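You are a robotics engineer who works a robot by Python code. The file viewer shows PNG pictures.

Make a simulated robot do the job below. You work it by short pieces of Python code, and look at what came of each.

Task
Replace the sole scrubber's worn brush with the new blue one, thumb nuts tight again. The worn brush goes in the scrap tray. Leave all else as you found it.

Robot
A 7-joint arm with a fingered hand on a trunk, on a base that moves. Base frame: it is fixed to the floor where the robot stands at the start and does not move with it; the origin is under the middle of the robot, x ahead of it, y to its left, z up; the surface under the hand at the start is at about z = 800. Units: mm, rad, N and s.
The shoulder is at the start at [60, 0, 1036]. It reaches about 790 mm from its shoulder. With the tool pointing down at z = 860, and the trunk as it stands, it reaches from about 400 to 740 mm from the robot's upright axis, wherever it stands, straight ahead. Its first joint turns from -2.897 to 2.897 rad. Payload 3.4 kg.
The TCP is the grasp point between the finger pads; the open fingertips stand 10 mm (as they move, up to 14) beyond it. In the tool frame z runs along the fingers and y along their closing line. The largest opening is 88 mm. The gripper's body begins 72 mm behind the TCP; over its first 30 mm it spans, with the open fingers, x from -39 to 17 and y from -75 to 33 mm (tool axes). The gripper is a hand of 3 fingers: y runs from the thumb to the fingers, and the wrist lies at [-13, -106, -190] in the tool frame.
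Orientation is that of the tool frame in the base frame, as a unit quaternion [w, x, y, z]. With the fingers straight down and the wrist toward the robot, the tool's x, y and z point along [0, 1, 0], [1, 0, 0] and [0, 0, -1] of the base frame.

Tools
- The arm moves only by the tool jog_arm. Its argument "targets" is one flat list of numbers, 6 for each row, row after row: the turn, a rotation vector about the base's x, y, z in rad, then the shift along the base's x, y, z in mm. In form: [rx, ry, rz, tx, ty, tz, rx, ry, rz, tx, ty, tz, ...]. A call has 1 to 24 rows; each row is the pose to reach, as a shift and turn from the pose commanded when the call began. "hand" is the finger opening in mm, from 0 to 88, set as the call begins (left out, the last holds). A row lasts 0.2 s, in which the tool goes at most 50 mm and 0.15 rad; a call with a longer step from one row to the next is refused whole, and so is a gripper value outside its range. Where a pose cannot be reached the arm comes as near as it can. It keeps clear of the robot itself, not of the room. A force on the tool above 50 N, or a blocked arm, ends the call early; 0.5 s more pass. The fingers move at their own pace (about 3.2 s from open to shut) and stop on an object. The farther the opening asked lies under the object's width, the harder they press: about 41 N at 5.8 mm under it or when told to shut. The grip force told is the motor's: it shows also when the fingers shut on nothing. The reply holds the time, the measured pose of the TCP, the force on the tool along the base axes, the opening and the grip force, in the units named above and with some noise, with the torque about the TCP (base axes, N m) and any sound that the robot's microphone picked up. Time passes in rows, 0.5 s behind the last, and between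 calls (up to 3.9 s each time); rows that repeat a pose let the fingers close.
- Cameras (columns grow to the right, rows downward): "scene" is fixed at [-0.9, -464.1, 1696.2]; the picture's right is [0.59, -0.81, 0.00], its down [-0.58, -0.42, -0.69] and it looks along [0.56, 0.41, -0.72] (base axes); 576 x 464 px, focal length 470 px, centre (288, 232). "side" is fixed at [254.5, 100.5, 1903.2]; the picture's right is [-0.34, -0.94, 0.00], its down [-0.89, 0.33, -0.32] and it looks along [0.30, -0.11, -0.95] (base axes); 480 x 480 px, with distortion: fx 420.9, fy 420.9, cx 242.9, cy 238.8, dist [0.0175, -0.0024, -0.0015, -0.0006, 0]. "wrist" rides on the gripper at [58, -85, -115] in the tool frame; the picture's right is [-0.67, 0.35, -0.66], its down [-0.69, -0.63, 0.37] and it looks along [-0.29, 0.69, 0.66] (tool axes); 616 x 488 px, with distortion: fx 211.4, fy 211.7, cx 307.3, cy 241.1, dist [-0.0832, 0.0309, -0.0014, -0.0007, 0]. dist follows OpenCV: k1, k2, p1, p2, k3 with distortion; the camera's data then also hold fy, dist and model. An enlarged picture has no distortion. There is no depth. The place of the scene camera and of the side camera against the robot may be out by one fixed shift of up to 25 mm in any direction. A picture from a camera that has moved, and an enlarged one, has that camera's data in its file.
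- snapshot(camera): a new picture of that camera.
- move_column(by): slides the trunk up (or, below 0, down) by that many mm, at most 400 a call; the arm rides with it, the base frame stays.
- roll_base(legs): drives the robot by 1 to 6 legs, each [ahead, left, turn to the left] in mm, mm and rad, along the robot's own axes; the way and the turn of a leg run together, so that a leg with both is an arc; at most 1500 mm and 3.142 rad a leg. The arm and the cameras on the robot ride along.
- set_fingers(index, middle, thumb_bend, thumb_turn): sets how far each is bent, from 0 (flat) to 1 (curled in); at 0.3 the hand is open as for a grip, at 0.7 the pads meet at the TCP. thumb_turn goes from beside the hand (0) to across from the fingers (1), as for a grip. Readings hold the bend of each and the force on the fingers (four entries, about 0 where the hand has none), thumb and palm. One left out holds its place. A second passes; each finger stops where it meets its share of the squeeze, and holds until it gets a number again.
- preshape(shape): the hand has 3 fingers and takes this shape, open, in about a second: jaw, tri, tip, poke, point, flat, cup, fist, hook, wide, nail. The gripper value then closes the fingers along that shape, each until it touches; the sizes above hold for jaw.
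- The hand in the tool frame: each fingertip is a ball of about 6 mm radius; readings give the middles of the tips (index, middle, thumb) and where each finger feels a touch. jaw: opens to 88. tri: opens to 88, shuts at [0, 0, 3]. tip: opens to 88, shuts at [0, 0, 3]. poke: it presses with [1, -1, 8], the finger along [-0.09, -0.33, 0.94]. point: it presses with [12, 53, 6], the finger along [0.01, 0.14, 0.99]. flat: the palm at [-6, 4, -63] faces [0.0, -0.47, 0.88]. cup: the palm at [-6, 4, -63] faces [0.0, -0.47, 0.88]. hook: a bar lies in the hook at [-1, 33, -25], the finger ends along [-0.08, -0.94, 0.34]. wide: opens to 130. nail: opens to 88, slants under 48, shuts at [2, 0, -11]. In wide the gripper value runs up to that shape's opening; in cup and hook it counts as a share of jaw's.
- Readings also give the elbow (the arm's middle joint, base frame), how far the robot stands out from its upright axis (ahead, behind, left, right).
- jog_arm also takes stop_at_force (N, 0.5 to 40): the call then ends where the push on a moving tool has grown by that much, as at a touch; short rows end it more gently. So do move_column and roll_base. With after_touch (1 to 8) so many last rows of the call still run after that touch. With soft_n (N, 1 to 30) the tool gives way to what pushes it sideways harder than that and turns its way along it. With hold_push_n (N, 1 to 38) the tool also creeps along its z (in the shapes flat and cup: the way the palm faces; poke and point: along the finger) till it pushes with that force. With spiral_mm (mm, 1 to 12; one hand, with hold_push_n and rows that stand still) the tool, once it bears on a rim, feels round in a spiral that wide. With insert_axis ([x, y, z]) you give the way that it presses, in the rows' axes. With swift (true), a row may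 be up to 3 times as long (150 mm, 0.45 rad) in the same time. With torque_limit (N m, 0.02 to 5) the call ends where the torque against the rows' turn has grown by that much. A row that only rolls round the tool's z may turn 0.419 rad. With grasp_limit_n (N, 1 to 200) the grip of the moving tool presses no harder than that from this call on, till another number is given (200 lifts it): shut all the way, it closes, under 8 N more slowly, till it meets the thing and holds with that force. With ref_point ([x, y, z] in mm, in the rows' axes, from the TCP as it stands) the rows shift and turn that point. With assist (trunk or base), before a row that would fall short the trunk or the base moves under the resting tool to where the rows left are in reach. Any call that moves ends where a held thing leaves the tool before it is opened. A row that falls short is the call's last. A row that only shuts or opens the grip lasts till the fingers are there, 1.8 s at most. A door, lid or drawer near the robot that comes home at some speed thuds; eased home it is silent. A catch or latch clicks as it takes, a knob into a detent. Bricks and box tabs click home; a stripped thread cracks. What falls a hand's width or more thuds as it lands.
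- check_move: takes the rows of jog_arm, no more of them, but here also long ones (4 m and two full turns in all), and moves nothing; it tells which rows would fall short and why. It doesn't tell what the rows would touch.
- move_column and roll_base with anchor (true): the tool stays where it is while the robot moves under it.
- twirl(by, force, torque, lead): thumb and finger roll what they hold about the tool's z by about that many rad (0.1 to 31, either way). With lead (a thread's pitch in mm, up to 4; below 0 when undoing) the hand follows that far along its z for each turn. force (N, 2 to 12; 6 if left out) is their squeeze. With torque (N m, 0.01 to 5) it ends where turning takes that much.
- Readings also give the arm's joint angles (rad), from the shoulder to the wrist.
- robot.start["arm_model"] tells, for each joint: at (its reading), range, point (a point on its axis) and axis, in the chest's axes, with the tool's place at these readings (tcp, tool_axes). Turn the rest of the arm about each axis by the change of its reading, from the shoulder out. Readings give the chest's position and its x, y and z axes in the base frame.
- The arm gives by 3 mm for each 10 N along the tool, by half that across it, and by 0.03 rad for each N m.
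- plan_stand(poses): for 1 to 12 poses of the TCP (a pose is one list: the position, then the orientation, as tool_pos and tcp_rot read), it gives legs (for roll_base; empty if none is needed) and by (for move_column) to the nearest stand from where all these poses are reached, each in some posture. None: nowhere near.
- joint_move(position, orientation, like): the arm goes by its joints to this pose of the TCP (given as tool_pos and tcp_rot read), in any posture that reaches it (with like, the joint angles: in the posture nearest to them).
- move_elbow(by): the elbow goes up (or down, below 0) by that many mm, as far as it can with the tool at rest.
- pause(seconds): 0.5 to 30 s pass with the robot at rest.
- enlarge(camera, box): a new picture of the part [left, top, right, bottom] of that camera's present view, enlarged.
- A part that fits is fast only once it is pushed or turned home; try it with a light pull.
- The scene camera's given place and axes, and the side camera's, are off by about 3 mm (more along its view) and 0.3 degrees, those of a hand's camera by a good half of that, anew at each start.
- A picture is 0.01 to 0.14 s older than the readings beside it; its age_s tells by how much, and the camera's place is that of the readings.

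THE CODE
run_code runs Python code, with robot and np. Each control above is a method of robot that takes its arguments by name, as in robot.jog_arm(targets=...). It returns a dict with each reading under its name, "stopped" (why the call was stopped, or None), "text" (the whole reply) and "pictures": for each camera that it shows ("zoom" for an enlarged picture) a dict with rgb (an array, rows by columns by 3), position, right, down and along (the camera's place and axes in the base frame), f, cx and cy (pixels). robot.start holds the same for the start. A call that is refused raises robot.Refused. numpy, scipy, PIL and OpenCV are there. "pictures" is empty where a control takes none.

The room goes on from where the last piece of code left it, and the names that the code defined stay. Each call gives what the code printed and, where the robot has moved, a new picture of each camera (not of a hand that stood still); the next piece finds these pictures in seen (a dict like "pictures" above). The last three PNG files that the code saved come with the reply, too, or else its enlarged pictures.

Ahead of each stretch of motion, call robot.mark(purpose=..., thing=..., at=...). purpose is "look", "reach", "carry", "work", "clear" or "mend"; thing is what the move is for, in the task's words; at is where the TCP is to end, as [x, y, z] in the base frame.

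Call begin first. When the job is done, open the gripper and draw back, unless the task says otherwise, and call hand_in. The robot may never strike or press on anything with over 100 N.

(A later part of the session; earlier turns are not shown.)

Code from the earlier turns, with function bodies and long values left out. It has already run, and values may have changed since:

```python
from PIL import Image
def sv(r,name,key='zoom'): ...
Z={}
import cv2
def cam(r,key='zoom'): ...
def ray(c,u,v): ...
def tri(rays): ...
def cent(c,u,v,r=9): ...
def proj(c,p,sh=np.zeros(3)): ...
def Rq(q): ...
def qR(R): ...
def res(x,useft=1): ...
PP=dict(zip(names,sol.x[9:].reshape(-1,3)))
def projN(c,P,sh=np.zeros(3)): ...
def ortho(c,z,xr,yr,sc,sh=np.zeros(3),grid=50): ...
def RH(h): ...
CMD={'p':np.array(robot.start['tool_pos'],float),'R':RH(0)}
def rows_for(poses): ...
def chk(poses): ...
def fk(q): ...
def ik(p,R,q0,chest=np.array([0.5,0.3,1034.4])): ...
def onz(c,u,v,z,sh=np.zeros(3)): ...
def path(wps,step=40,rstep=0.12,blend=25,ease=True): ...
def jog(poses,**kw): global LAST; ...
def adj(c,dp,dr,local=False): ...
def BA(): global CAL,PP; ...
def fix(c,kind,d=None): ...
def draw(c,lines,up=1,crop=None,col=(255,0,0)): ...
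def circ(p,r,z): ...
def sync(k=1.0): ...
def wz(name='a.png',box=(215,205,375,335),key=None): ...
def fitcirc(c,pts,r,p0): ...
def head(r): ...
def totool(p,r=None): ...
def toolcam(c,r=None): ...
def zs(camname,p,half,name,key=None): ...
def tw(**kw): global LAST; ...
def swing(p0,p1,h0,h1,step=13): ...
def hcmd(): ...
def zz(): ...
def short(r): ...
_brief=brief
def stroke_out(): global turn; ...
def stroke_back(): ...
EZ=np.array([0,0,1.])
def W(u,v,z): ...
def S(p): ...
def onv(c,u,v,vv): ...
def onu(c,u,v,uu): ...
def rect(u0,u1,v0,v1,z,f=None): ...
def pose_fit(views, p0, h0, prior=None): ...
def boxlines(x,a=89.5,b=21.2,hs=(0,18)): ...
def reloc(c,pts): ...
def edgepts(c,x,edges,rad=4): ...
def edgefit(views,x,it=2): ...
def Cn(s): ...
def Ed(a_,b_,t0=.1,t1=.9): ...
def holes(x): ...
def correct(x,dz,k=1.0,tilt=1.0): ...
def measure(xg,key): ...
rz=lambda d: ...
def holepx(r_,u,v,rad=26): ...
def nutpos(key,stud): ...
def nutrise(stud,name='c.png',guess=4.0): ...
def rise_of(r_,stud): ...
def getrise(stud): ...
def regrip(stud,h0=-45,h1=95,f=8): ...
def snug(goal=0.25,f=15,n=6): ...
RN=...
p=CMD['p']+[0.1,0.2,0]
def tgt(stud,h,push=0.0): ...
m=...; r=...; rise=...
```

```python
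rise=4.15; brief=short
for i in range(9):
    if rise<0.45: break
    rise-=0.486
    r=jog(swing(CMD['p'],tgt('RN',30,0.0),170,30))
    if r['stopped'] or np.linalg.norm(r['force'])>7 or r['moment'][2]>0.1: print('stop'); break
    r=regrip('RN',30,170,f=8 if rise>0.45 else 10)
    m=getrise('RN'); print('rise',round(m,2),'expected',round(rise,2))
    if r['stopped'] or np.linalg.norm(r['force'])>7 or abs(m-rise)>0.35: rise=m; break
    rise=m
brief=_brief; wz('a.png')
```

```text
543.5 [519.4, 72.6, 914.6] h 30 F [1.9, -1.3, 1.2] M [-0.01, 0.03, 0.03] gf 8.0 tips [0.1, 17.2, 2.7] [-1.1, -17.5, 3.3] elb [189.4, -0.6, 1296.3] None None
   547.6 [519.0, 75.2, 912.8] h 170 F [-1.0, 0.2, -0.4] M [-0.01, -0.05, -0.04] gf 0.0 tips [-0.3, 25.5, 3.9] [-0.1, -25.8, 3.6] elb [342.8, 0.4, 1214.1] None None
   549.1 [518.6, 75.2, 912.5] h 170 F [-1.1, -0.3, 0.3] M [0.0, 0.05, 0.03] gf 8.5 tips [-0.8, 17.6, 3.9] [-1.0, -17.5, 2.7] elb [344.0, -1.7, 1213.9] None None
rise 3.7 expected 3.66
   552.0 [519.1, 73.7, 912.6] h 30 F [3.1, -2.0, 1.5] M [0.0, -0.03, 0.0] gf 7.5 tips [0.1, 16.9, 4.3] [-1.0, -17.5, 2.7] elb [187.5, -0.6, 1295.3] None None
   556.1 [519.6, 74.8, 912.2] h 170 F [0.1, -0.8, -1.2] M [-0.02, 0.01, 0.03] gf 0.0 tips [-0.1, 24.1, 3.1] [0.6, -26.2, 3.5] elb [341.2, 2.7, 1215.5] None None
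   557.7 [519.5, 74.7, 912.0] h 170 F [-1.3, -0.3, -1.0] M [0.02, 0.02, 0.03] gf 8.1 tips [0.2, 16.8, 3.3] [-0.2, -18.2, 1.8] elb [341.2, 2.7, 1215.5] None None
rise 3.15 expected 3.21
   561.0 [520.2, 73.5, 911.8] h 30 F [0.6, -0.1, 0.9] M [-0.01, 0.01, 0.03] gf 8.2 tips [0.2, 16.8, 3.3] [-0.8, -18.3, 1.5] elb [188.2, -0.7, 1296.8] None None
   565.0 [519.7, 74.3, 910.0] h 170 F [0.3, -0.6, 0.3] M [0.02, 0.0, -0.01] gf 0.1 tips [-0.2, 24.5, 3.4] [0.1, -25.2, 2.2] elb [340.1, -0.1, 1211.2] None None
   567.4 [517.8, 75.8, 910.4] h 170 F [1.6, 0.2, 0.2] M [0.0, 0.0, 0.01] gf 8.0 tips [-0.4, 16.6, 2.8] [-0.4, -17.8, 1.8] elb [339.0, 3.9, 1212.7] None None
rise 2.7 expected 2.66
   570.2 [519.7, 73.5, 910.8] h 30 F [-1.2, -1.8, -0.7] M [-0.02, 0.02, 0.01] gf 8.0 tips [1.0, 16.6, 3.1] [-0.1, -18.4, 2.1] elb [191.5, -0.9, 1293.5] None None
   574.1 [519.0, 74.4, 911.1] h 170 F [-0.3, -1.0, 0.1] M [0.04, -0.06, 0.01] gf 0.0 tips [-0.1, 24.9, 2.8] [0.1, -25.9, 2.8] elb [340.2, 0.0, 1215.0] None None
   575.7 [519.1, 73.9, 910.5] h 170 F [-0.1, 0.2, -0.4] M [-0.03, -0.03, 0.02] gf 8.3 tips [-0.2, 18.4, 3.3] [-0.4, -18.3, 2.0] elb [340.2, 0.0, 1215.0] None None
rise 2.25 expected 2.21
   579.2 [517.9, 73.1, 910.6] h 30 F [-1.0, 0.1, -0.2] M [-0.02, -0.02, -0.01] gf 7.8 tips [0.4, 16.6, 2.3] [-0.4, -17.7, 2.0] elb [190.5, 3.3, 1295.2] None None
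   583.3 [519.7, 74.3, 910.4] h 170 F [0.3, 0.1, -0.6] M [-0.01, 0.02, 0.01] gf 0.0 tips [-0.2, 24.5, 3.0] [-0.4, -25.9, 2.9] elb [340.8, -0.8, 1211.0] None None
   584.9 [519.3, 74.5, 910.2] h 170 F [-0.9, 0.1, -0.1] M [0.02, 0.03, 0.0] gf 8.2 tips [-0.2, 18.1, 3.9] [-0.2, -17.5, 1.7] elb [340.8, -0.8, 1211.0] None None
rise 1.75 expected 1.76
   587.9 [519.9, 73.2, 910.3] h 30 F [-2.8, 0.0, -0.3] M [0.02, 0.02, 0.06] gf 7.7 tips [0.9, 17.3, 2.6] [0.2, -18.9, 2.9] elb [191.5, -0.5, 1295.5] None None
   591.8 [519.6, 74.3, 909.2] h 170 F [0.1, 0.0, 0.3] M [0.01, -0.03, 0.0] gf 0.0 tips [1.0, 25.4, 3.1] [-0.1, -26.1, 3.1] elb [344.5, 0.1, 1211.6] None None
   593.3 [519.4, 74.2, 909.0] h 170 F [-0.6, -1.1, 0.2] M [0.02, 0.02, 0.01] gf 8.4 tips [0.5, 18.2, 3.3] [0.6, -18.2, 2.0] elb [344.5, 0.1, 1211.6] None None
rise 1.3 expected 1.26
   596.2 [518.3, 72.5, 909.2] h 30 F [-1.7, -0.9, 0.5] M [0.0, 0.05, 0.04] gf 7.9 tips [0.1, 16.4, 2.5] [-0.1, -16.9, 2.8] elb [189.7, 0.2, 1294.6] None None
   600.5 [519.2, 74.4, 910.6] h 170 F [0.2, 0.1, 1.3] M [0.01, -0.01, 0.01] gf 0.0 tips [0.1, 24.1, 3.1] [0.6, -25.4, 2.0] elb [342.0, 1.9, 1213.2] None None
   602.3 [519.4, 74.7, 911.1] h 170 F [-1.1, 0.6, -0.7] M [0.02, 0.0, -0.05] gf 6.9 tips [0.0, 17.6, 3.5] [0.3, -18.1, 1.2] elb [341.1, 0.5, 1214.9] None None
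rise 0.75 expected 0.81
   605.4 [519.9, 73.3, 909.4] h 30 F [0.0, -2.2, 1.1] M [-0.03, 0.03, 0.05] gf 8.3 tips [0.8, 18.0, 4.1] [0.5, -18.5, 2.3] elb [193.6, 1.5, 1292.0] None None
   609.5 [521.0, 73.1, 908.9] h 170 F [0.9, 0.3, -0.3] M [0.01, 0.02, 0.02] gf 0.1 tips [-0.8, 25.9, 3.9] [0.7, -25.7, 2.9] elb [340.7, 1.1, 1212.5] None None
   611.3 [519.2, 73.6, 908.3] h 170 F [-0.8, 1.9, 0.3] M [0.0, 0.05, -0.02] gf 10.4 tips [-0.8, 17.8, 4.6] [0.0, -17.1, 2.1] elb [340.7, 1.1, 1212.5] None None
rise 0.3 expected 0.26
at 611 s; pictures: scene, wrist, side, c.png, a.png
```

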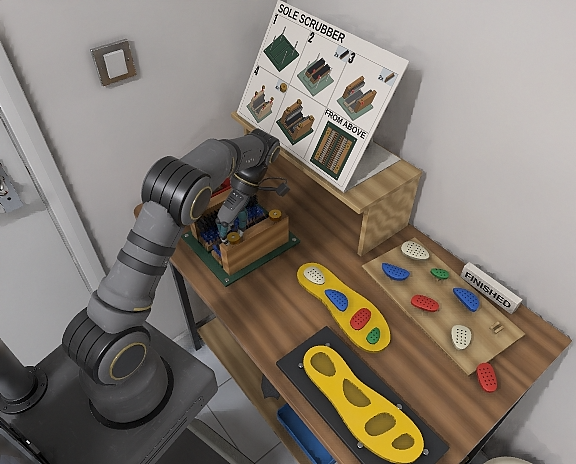

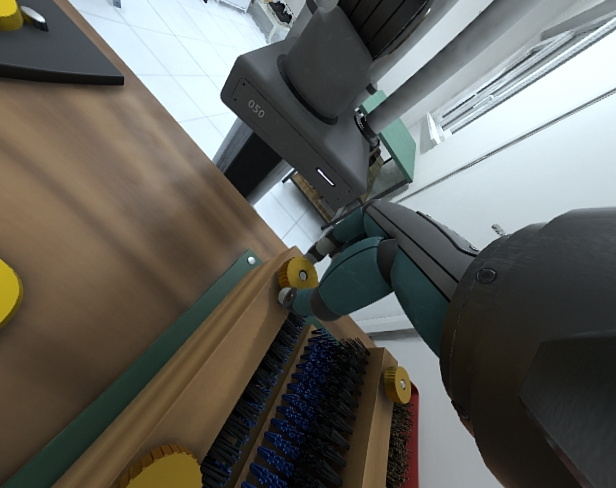

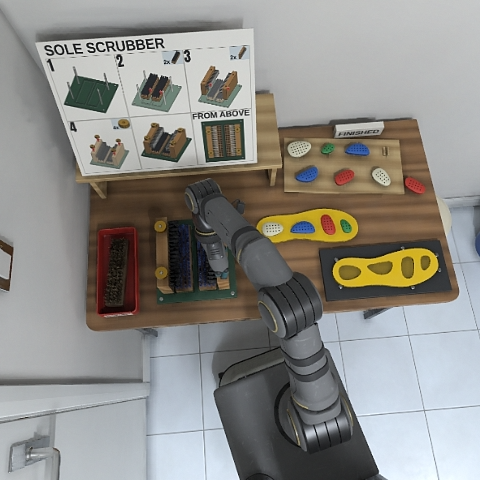

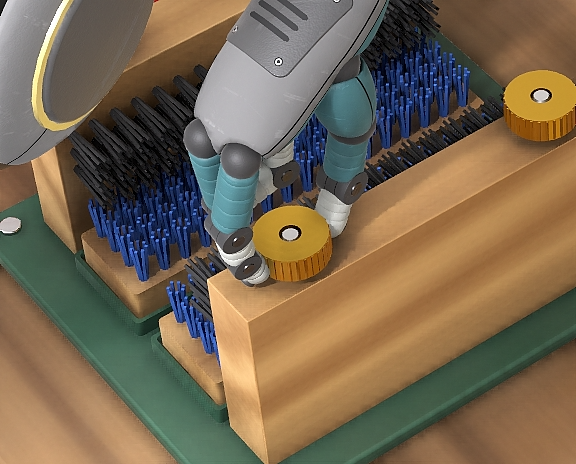

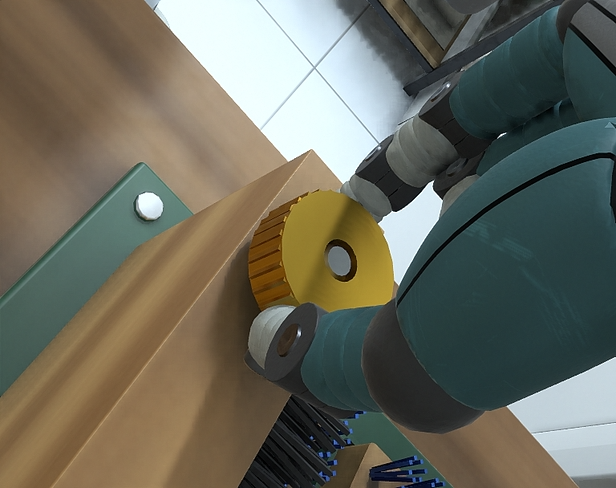

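```python
rise=0.2
r=jog(swing(CMD['p'],tgt('RN',85),170,85),torque_limit=0.12); print(getrise('RN'))
h=hcmd(); p=CMD['p'].copy()
r=jog([(p,RH(x)) for x in np.arange(h-4,31,-4.0)],torque_limit=0.22,grasp_limit_n=14)
wz('a.png'); print(getrise('RN'))
```

```text
t 613.4 pos [519.0, 73.3, 908.4] cmd [518.8   73.68 910.1 ] head 85.2 z [-0.0, -0.008, -1.0] F [-0.3, 1.8, 0.8] M [0.02, -0.01, 0.02] w 19.6 gf 4.5 ff [5.4, 0.0, 0.0, 0.0, 4.4, 0.1] stop None
    fingertips: [[0.1, 17.5, 4.1], [-7.3, -2.0, -46.4], [0.9, -19.1, 3.8]]
    touch: [[0.8, 13.8, 3.8], -, [0.2, -14.1, 3.4]]
    joints allow a turn about the tool's z of: [1.047, -2.443]
-0.04999999999999999
t 616.5 pos [518.7, 73.4, 908.4] cmd [518.8   73.68 910.1 ] head 32.8 z [0.004, 0.003, -1.0] F [-0.4, -2.3, -1.7] M [0.01, 0.0, 0.02] w 22.5 gf 7.8 ff [5.7, 0.0, 0.0, 0.1, 6.5, 0.1] stop None
    fingertips: [[-0.3, 16.9, 3.0], [-7.0, -2.8, -48.4], [0.9, -19.1, 3.8]]
    touch: [[1.5, 13.9, 3.1], -, [-0.4, -14.4, 3.7]]
    joints allow a turn about the tool's z of: [0.175, -3.316]
-0.15
at 616 s; pictures: scene, wrist, side, a.png, c.png
```

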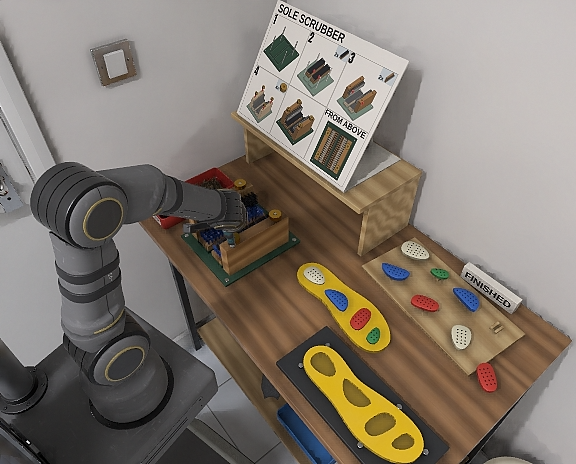

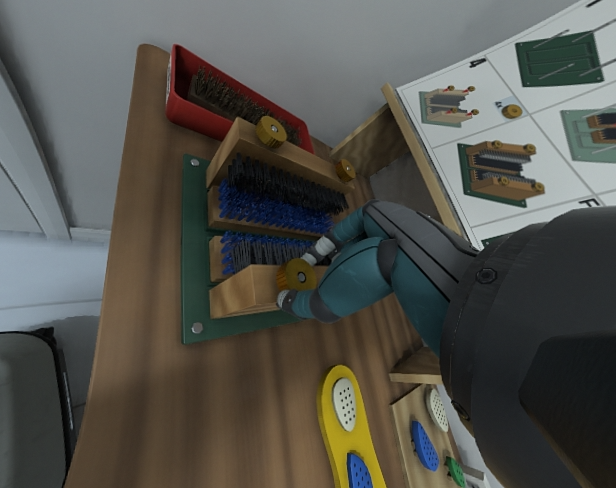

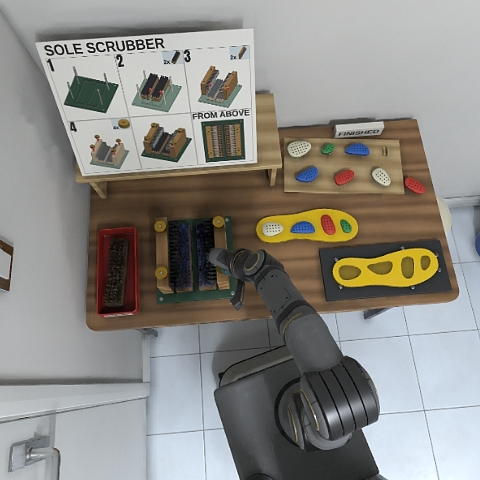

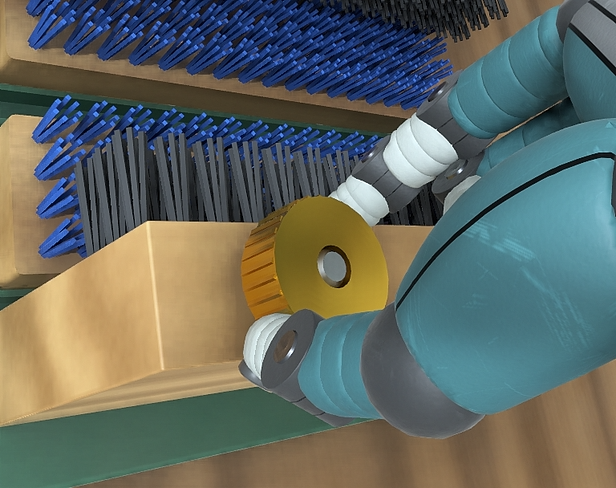

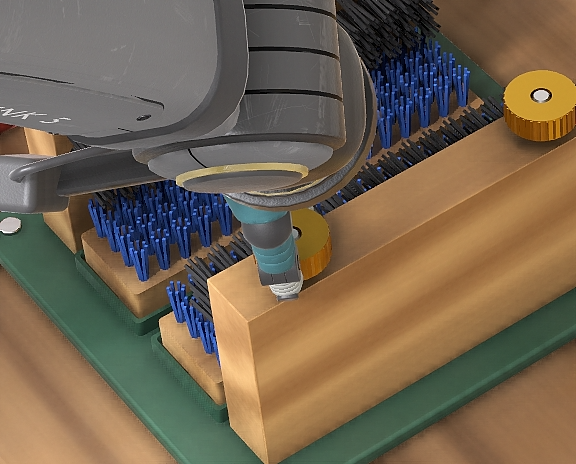

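```python
rise=0.9
r=regrip('RN',hcmd(),135,f=14)
if r['gripper_force']<11: r=jog([(CMD['p'],CMD['R'])]*2)
print(getrise('RN')); wz('b.png')
h=hcmd(); p=CMD['p'].copy()
r=jog([(p,RH(x)) for x in np.arange(h-3,h-25,-3.0)],torque_limit=0.2)
wz('a.png'); print(getrise('RN'))
```

```text
t 619.9 pos [519.3, 74.9, 910.0] cmd [518.8   73.93 910.8 ] head 135.2 z [0.002, 0.001, -1.0] F [-0.7, 0.3, -0.8] M [0.02, 0.01, 0.0] w 37.2 gf 0.0 ff [0.1, 0.0, 0.1, 0.1, 0.0, 0.0] stop None
    fingertips: [[0.0, 25.1, 4.0], [-8.4, -2.7, -39.5], [0.0, -26.1, 3.1]]
    joints allow a turn about the tool's z of: [1.92, -1.571]
t 621.5 pos [521.2, 74.9, 909.8] cmd [518.8   73.93 910.8 ] head 135.2 z [0.002, 0.001, -1.0] F [1.1, 2.4, 0.2] M [0.0, 0.02, -0.01] w 23.4 gf 14.1 ff [12.6, 0.1, 0.1, 0.0, 11.0, 0.0] stop None
    mean force: [0.21, 1.01, 0.07]
    fingertips: [[0.4, 17.5, 2.6], [-6.9, -3.6, -46.1], [-0.3, -17.9, 2.1]]
    touch: [[1.2, 15.9, 2.8], -, [1.8, -13.9, 2.1]]
    joints allow a turn about the tool's z of: [1.92, -1.571]
-0.09999999999999999
t 623.5 pos [521.4, 74.6, 909.3] cmd [518.8   73.93 910.8 ] head 111.7 z [0.009, -0.004, -1.0] F [3.6, 0.2, 0.4] M [0.0, 0.0, 0.07] w 23.4 gf 13.9 ff [11.8, 0.1, 0.1, 0.0, 12.9, 0.1] stop None
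    fingertips: [[0.4, 17.5, 2.6], [-6.5, -1.8, -49.7], [0.3, -19.2, 2.5]]
    touch: [[0.8, 15.0, 2.8], -, [2.0, -15.4, 1.9]]
    joints allow a turn about the tool's z of: [1.571, -1.92]
-0.15
at 623 s; pictures: scene, wrist, side, b.png, a.png, c.png
```

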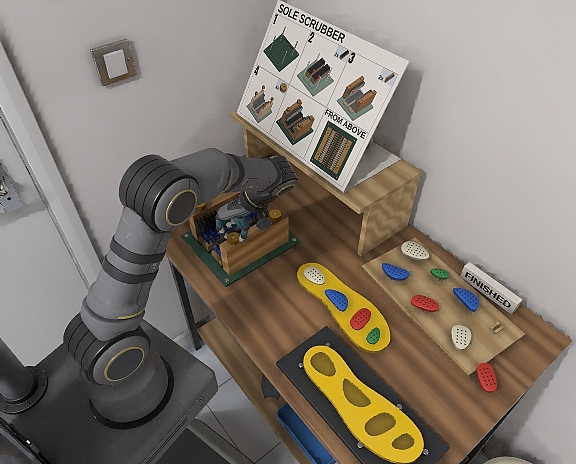

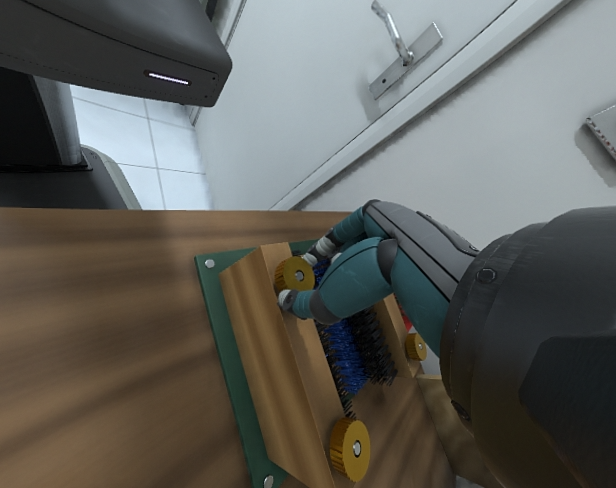

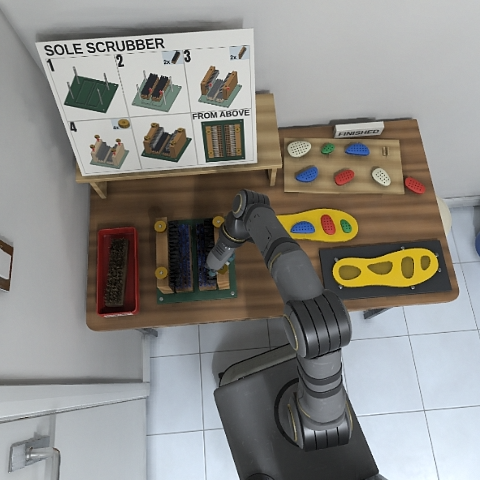

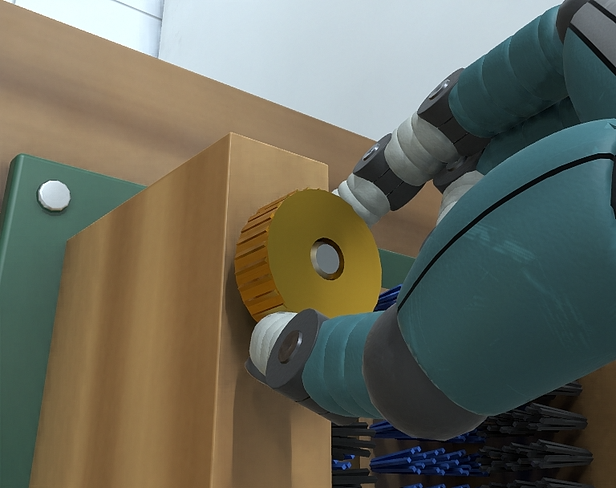

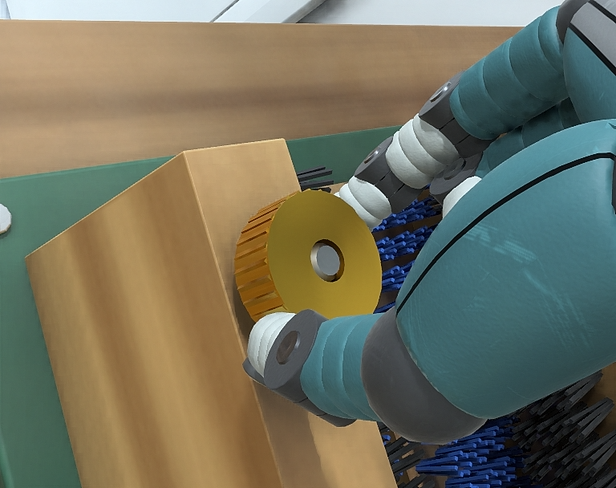

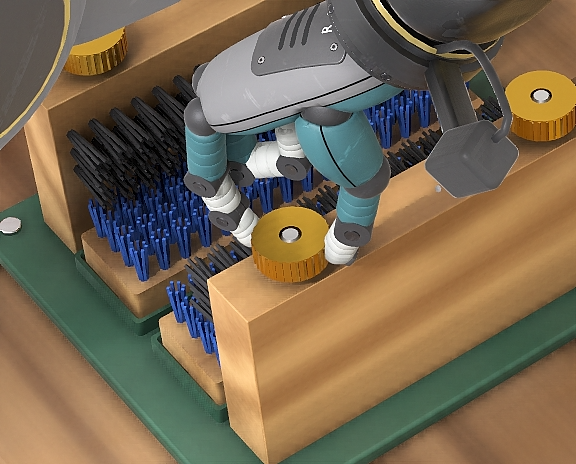

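```python
h=hcmd(); p=CMD['p'].copy()
for i in range(4):
    r=jog([(p,RH(x)) for x in (h-3,h-6,h-9,h-12)],torque_limit=0.2); h=hcmd()
    if r['stopped'] or r['moment'][2]>0.19: break
wz('a.png'); print(getrise('RN'))
```

```text
t 624.6 pos [520.2, 74.4, 910.1] cmd [518.8   73.93 910.8 ] head 99.3 z [0.006, -0.005, -1.0] F [4.0, 2.7, 0.2] M [0.03, 0.01, 0.06] w 23.4 gf 14.0 ff [13.2, 0.0, 0.0, 0.1, 13.3, 0.0] stop None
    fingertips: [[0.4, 17.5, 2.6], [-6.5, -1.8, -49.7], [0.2, -18.3, 2.5]]
    touch: [[0.9, 14.3, 3.4], -, [0.4, -15.2, 3.0]]
    joints allow a turn about the tool's z of: [1.396, -2.094]
t 625.8 pos [519.8, 74.3, 910.0] cmd [518.8   73.93 910.8 ] head 87.5 z [0.006, -0.004, -1.0] F [3.0, -1.2, 0.8] M [0.02, -0.05, 0.09] w 23.4 gf 13.6 ff [11.8, 0.0, 0.0, 0.0, 13.8, 0.0] stop None
    fingertips: [[0.4, 17.5, 2.6], [-6.5, -1.8, -49.7], [-1.0, -19.0, 2.1]]
    touch: [[-0.1, 14.0, 2.9], -, [-0.2, -15.0, 2.0]]
    joints allow a turn about the tool's z of: [1.047, -2.443]
t 626.9 pos [518.2, 73.8, 908.6] cmd [518.8   73.93 910.8 ] head 75.5 z [0.003, -0.004, -1.0] F [0.4, 3.8, -0.2] M [0.04, -0.02, 0.05] w 23.3 gf 13.9 ff [12.8, 0.1, 0.0, 0.0, 10.5, 0.1] stop None
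    fingertips: [[0.4, 17.5, 2.6], [-6.5, -1.8, -49.7], [-1.3, -18.1, 2.3]]
    touch: [[-0.6, 13.8, 3.3], -, [-0.9, -14.6, 1.9]]
    joints allow a turn about the tool's z of: [0.873, -2.618]
t 628.7 pos [518.7, 74.1, 909.1] cmd [518.8   73.93 910.8 ] head 63.5 z [0.001, -0.004, -1.0] F [1.2, -0.4, -2.0] M [0.02, -0.02, 0.15] w 22.6 gf 13.9 ff [11.8, 0.0, 0.0, 0.0, 11.8, 0.0] stop None
    fingertips: [[-0.3, 15.6, 2.9], [-6.5, -1.8, -49.7], [-1.3, -18.1, 2.3]]
    touch: [[0.0, 12.6, 2.6], -, [-1.2, -14.5, 2.5]]
    joints allow a turn about the tool's z of: [0.698, -2.793]
-0.2
at 629 s; pictures: scene, wrist, side, a.png, c.png
```

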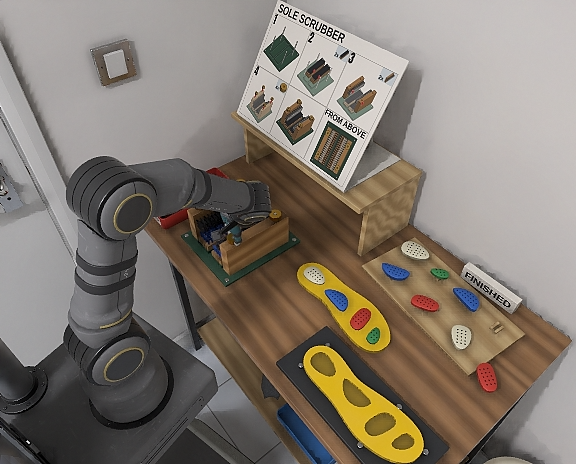

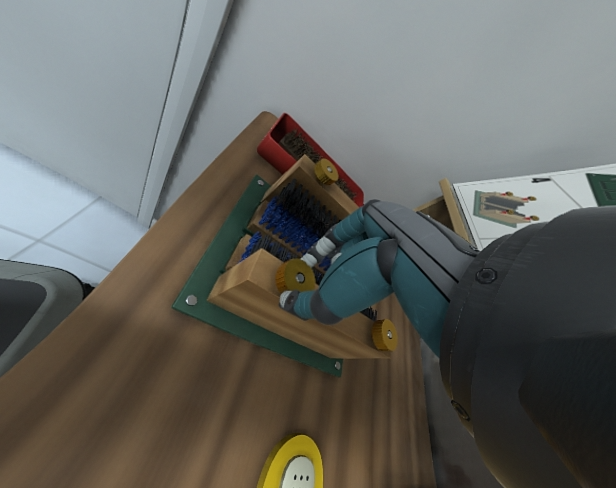

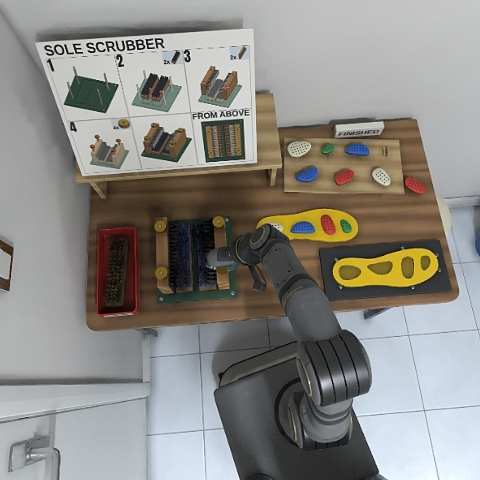

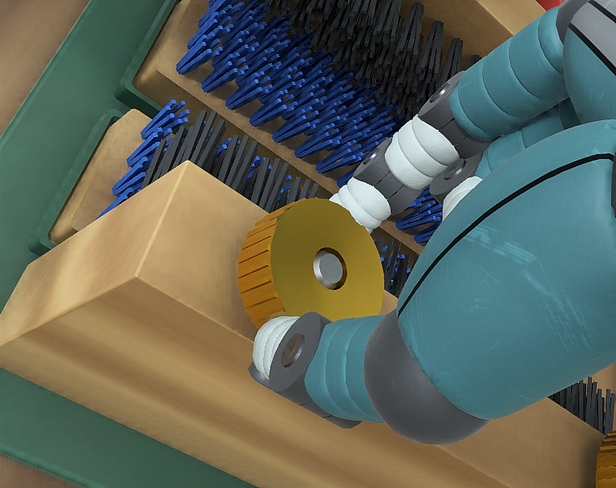

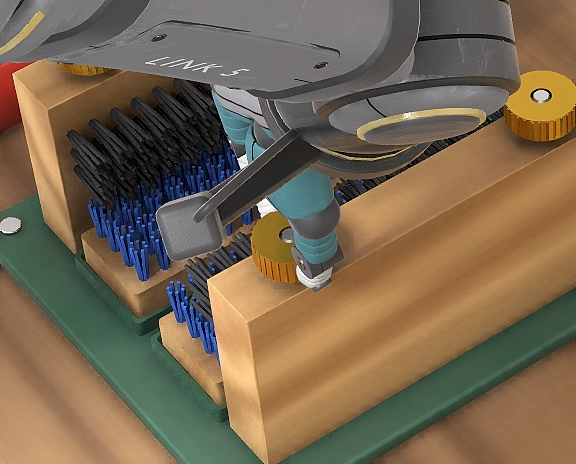

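```python
h=hcmd(); p=CMD['p'].copy(); ims=[]
def strip(): ims.append(cv2.resize(np.asarray(cam(robot.enlarge(camera='wrist',box=[215,205,375,335]))['rgb'])[180:350,225:395].astype(np.uint8),None,fx=2,fy=2,interpolation=cv2.INTER_CUBIC))
strip()
for i in range(3):
    r=jog([(p,RH(x)) for x in (h-3,h-6)],grasp_limit_n=15); h=hcmd(); strip()
    if r['stopped'] or r['moment'][2]>0.2: break
Image.fromarray(np.hstack(ims)).save('a.png')
```

```text
t 629.4 pos [520.3, 74.7, 909.4] cmd [518.8   73.93 910.8 ] head 57.6 z [0.0, -0.006, -1.0] F [-0.6, 0.2, -0.8] M [-0.01, -0.01, 0.22] w 22.6 gf 14.9 ff [12.4, 0.0, 0.1, 0.0, 12.3, 0.0] stop None
    fingertips: [[-0.3, 15.6, 2.9], [-6.5, -1.8, -49.7], [0.1, -18.6, 2.2]]
    touch: [[0.0, 13.6, 2.7], -, [0.2, -14.7, 1.2]]
    joints allow a turn about the tool's z of: [0.524, -2.793]
at 629 s; pictures: scene, wrist, side, a.png
```

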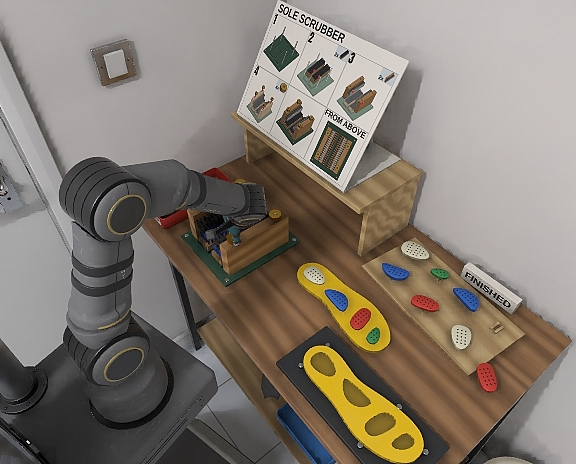

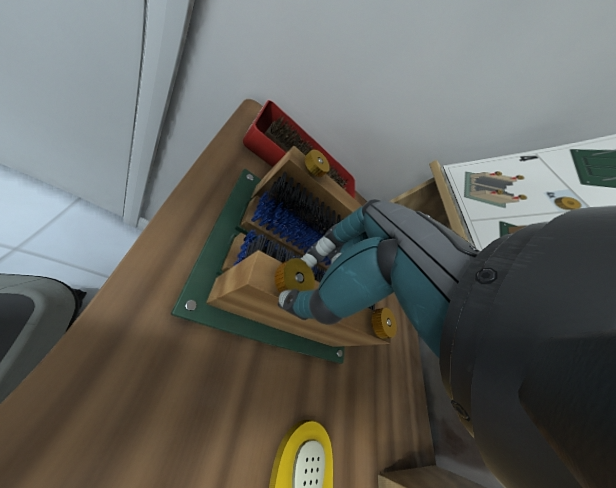

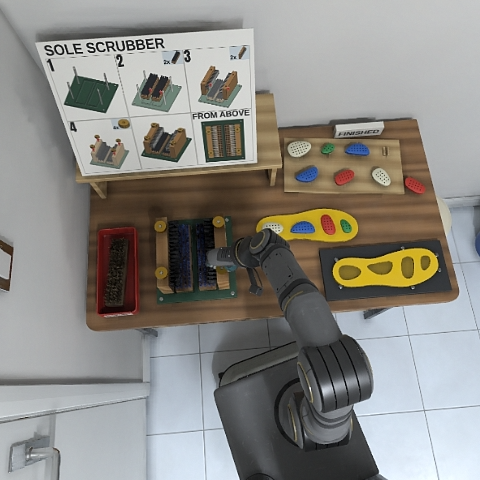

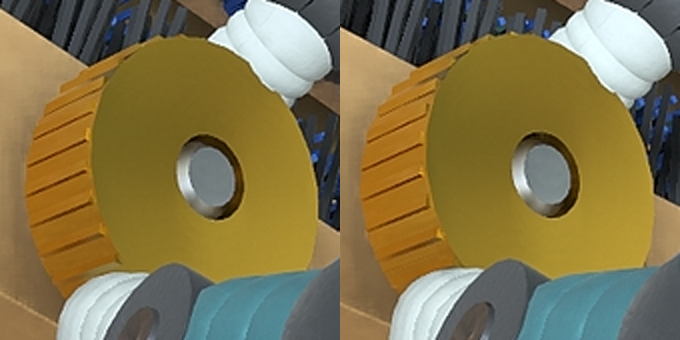

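```python
end=np.array([470,-40,1060.])
robot.mark(purpose='clear',thing='near thumb nut',at=end.tolist())
r=jog([(CMD['p'],CMD['R'])],hand=44)
p=CMD['p'].copy()
r=jog(path([((p[0],p[1],975),CMD['R']),(end,RH(45))],step=38,blend=35),hand=88)
zs('scene',W(0,0,860),70,'a.png','cend'); zs('side',W(0,70,850),85,'b.png','send')
print('rise',rise_of(robot.enlarge(camera='scene',box=[208,200,304,285]),'RN'),rise_of(robot.enlarge(camera='scene',box=[208,200,304,285]),'RF'),'first',rise_of(Z['rn'],'RN'),rise_of(Z['rn'],'RF'))
now=robot.snapshot(camera='side')['pictures']['side']['rgb']
Image.fromarray(cv2.resize(np.vstack([np.asarray(robot.start['pictures']['side']['rgb'])[20:340,30:470],np.asarray(now)[20:340,30:470]]).astype(np.uint8),None,fx=2,fy=2,interpolation=cv2.INTER_CUBIC)).save('c.png')
```

```text
t 630.8 pos [520.1, 75.0, 909.7] cmd [518.8   73.93 910.8 ] head 57.2 z [0.0, -0.006, -1.0] F [0.1, 0.4, 0.8] M [0.03, 0.0, -0.03] w 43.0 gf 0.0 ff [0.0, 0.0, 0.1, 0.0, 0.0, 0.1] stop None
    mean force: [-0.03, -0.22, -0.42]
    fingertips: [[-0.9, 27.3, 3.0], [-6.2, -2.1, -40.6], [-0.3, -29.5, 1.7]]
    joints allow a turn about the tool's z of: [0.524, -2.793]
t 633.4 pos [471.7, -38.4, 1055.5] cmd [ 470.  -40. 1060.] head 45.0 z [-0.002, -0.01, -1.0] F [0.3, -0.9, -0.9] M [0.01, 0.0, 0.02] w 80.9 gf 0.2 ff [0.0, 0.0, 0.0, 0.0, 0.0, 0.1] stop None
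    fingertips: [[-0.2, 49.6, 1.8], [-6.6, -2.6, -40.3], [-0.4, -50.2, 1.1]]
    joints allow a turn about the tool's z of: [0.873, -1.92]
rise (np.float64(0.1), np.float64(-0.0)) (np.float64(0.4), np.float64(-0.0)) first (np.float64(0.15), np.float64(-0.0)) (np.float64(0.45), np.float64(-0.0))
at 634 s; pictures: scene, wrist, side, a.png, b.png, c.png
```

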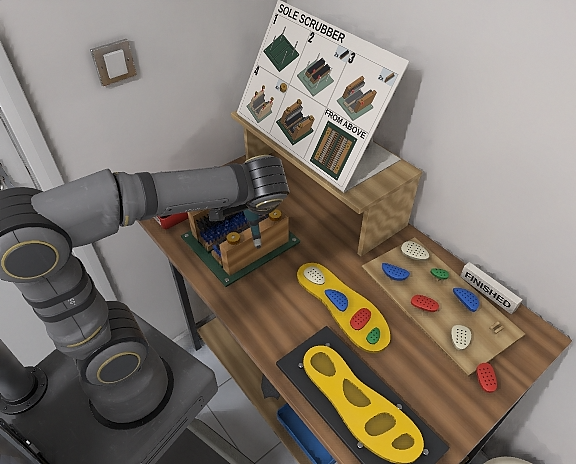

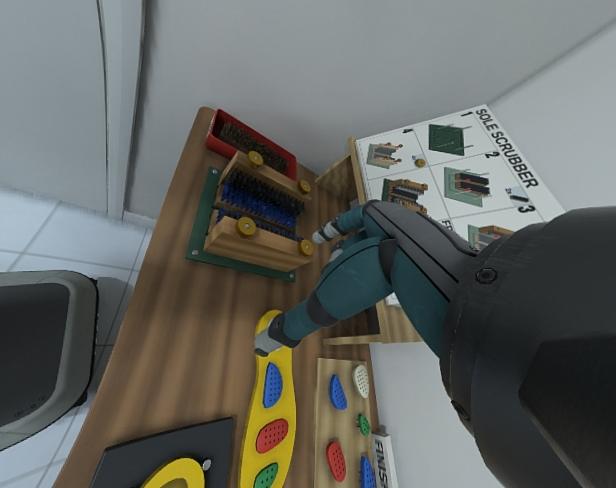

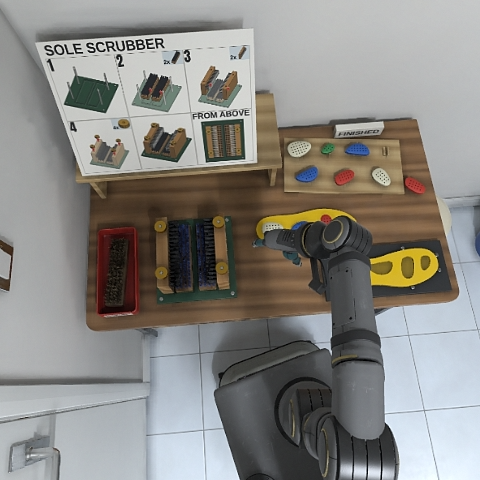

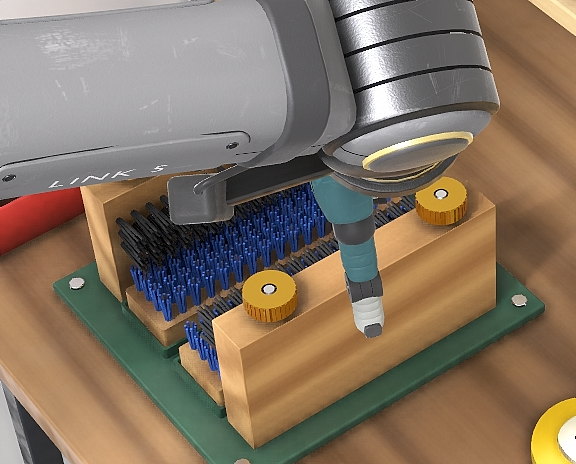

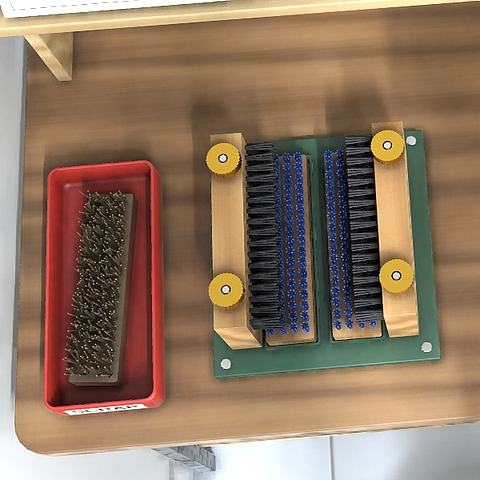

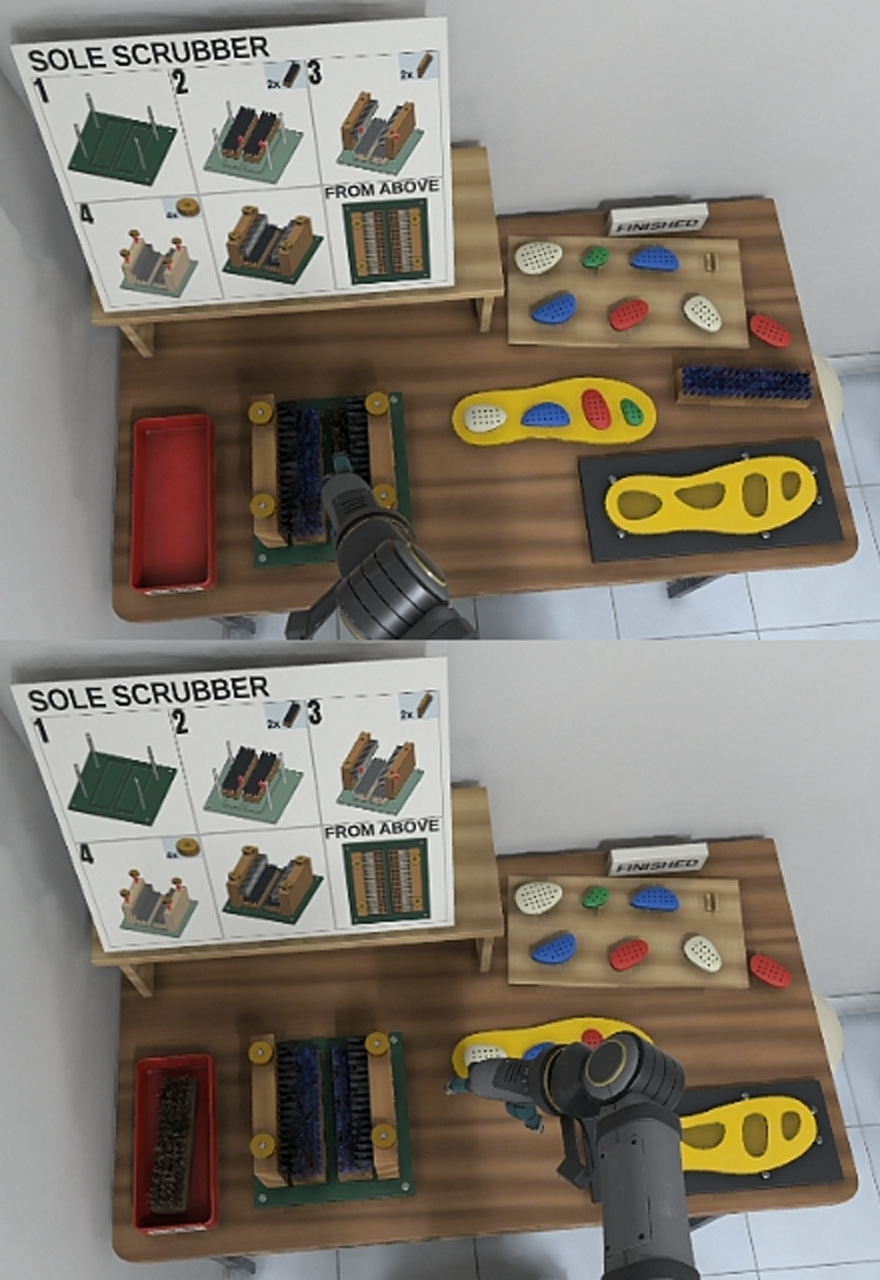

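Request:
hand_in()

```text
Handed in.
```

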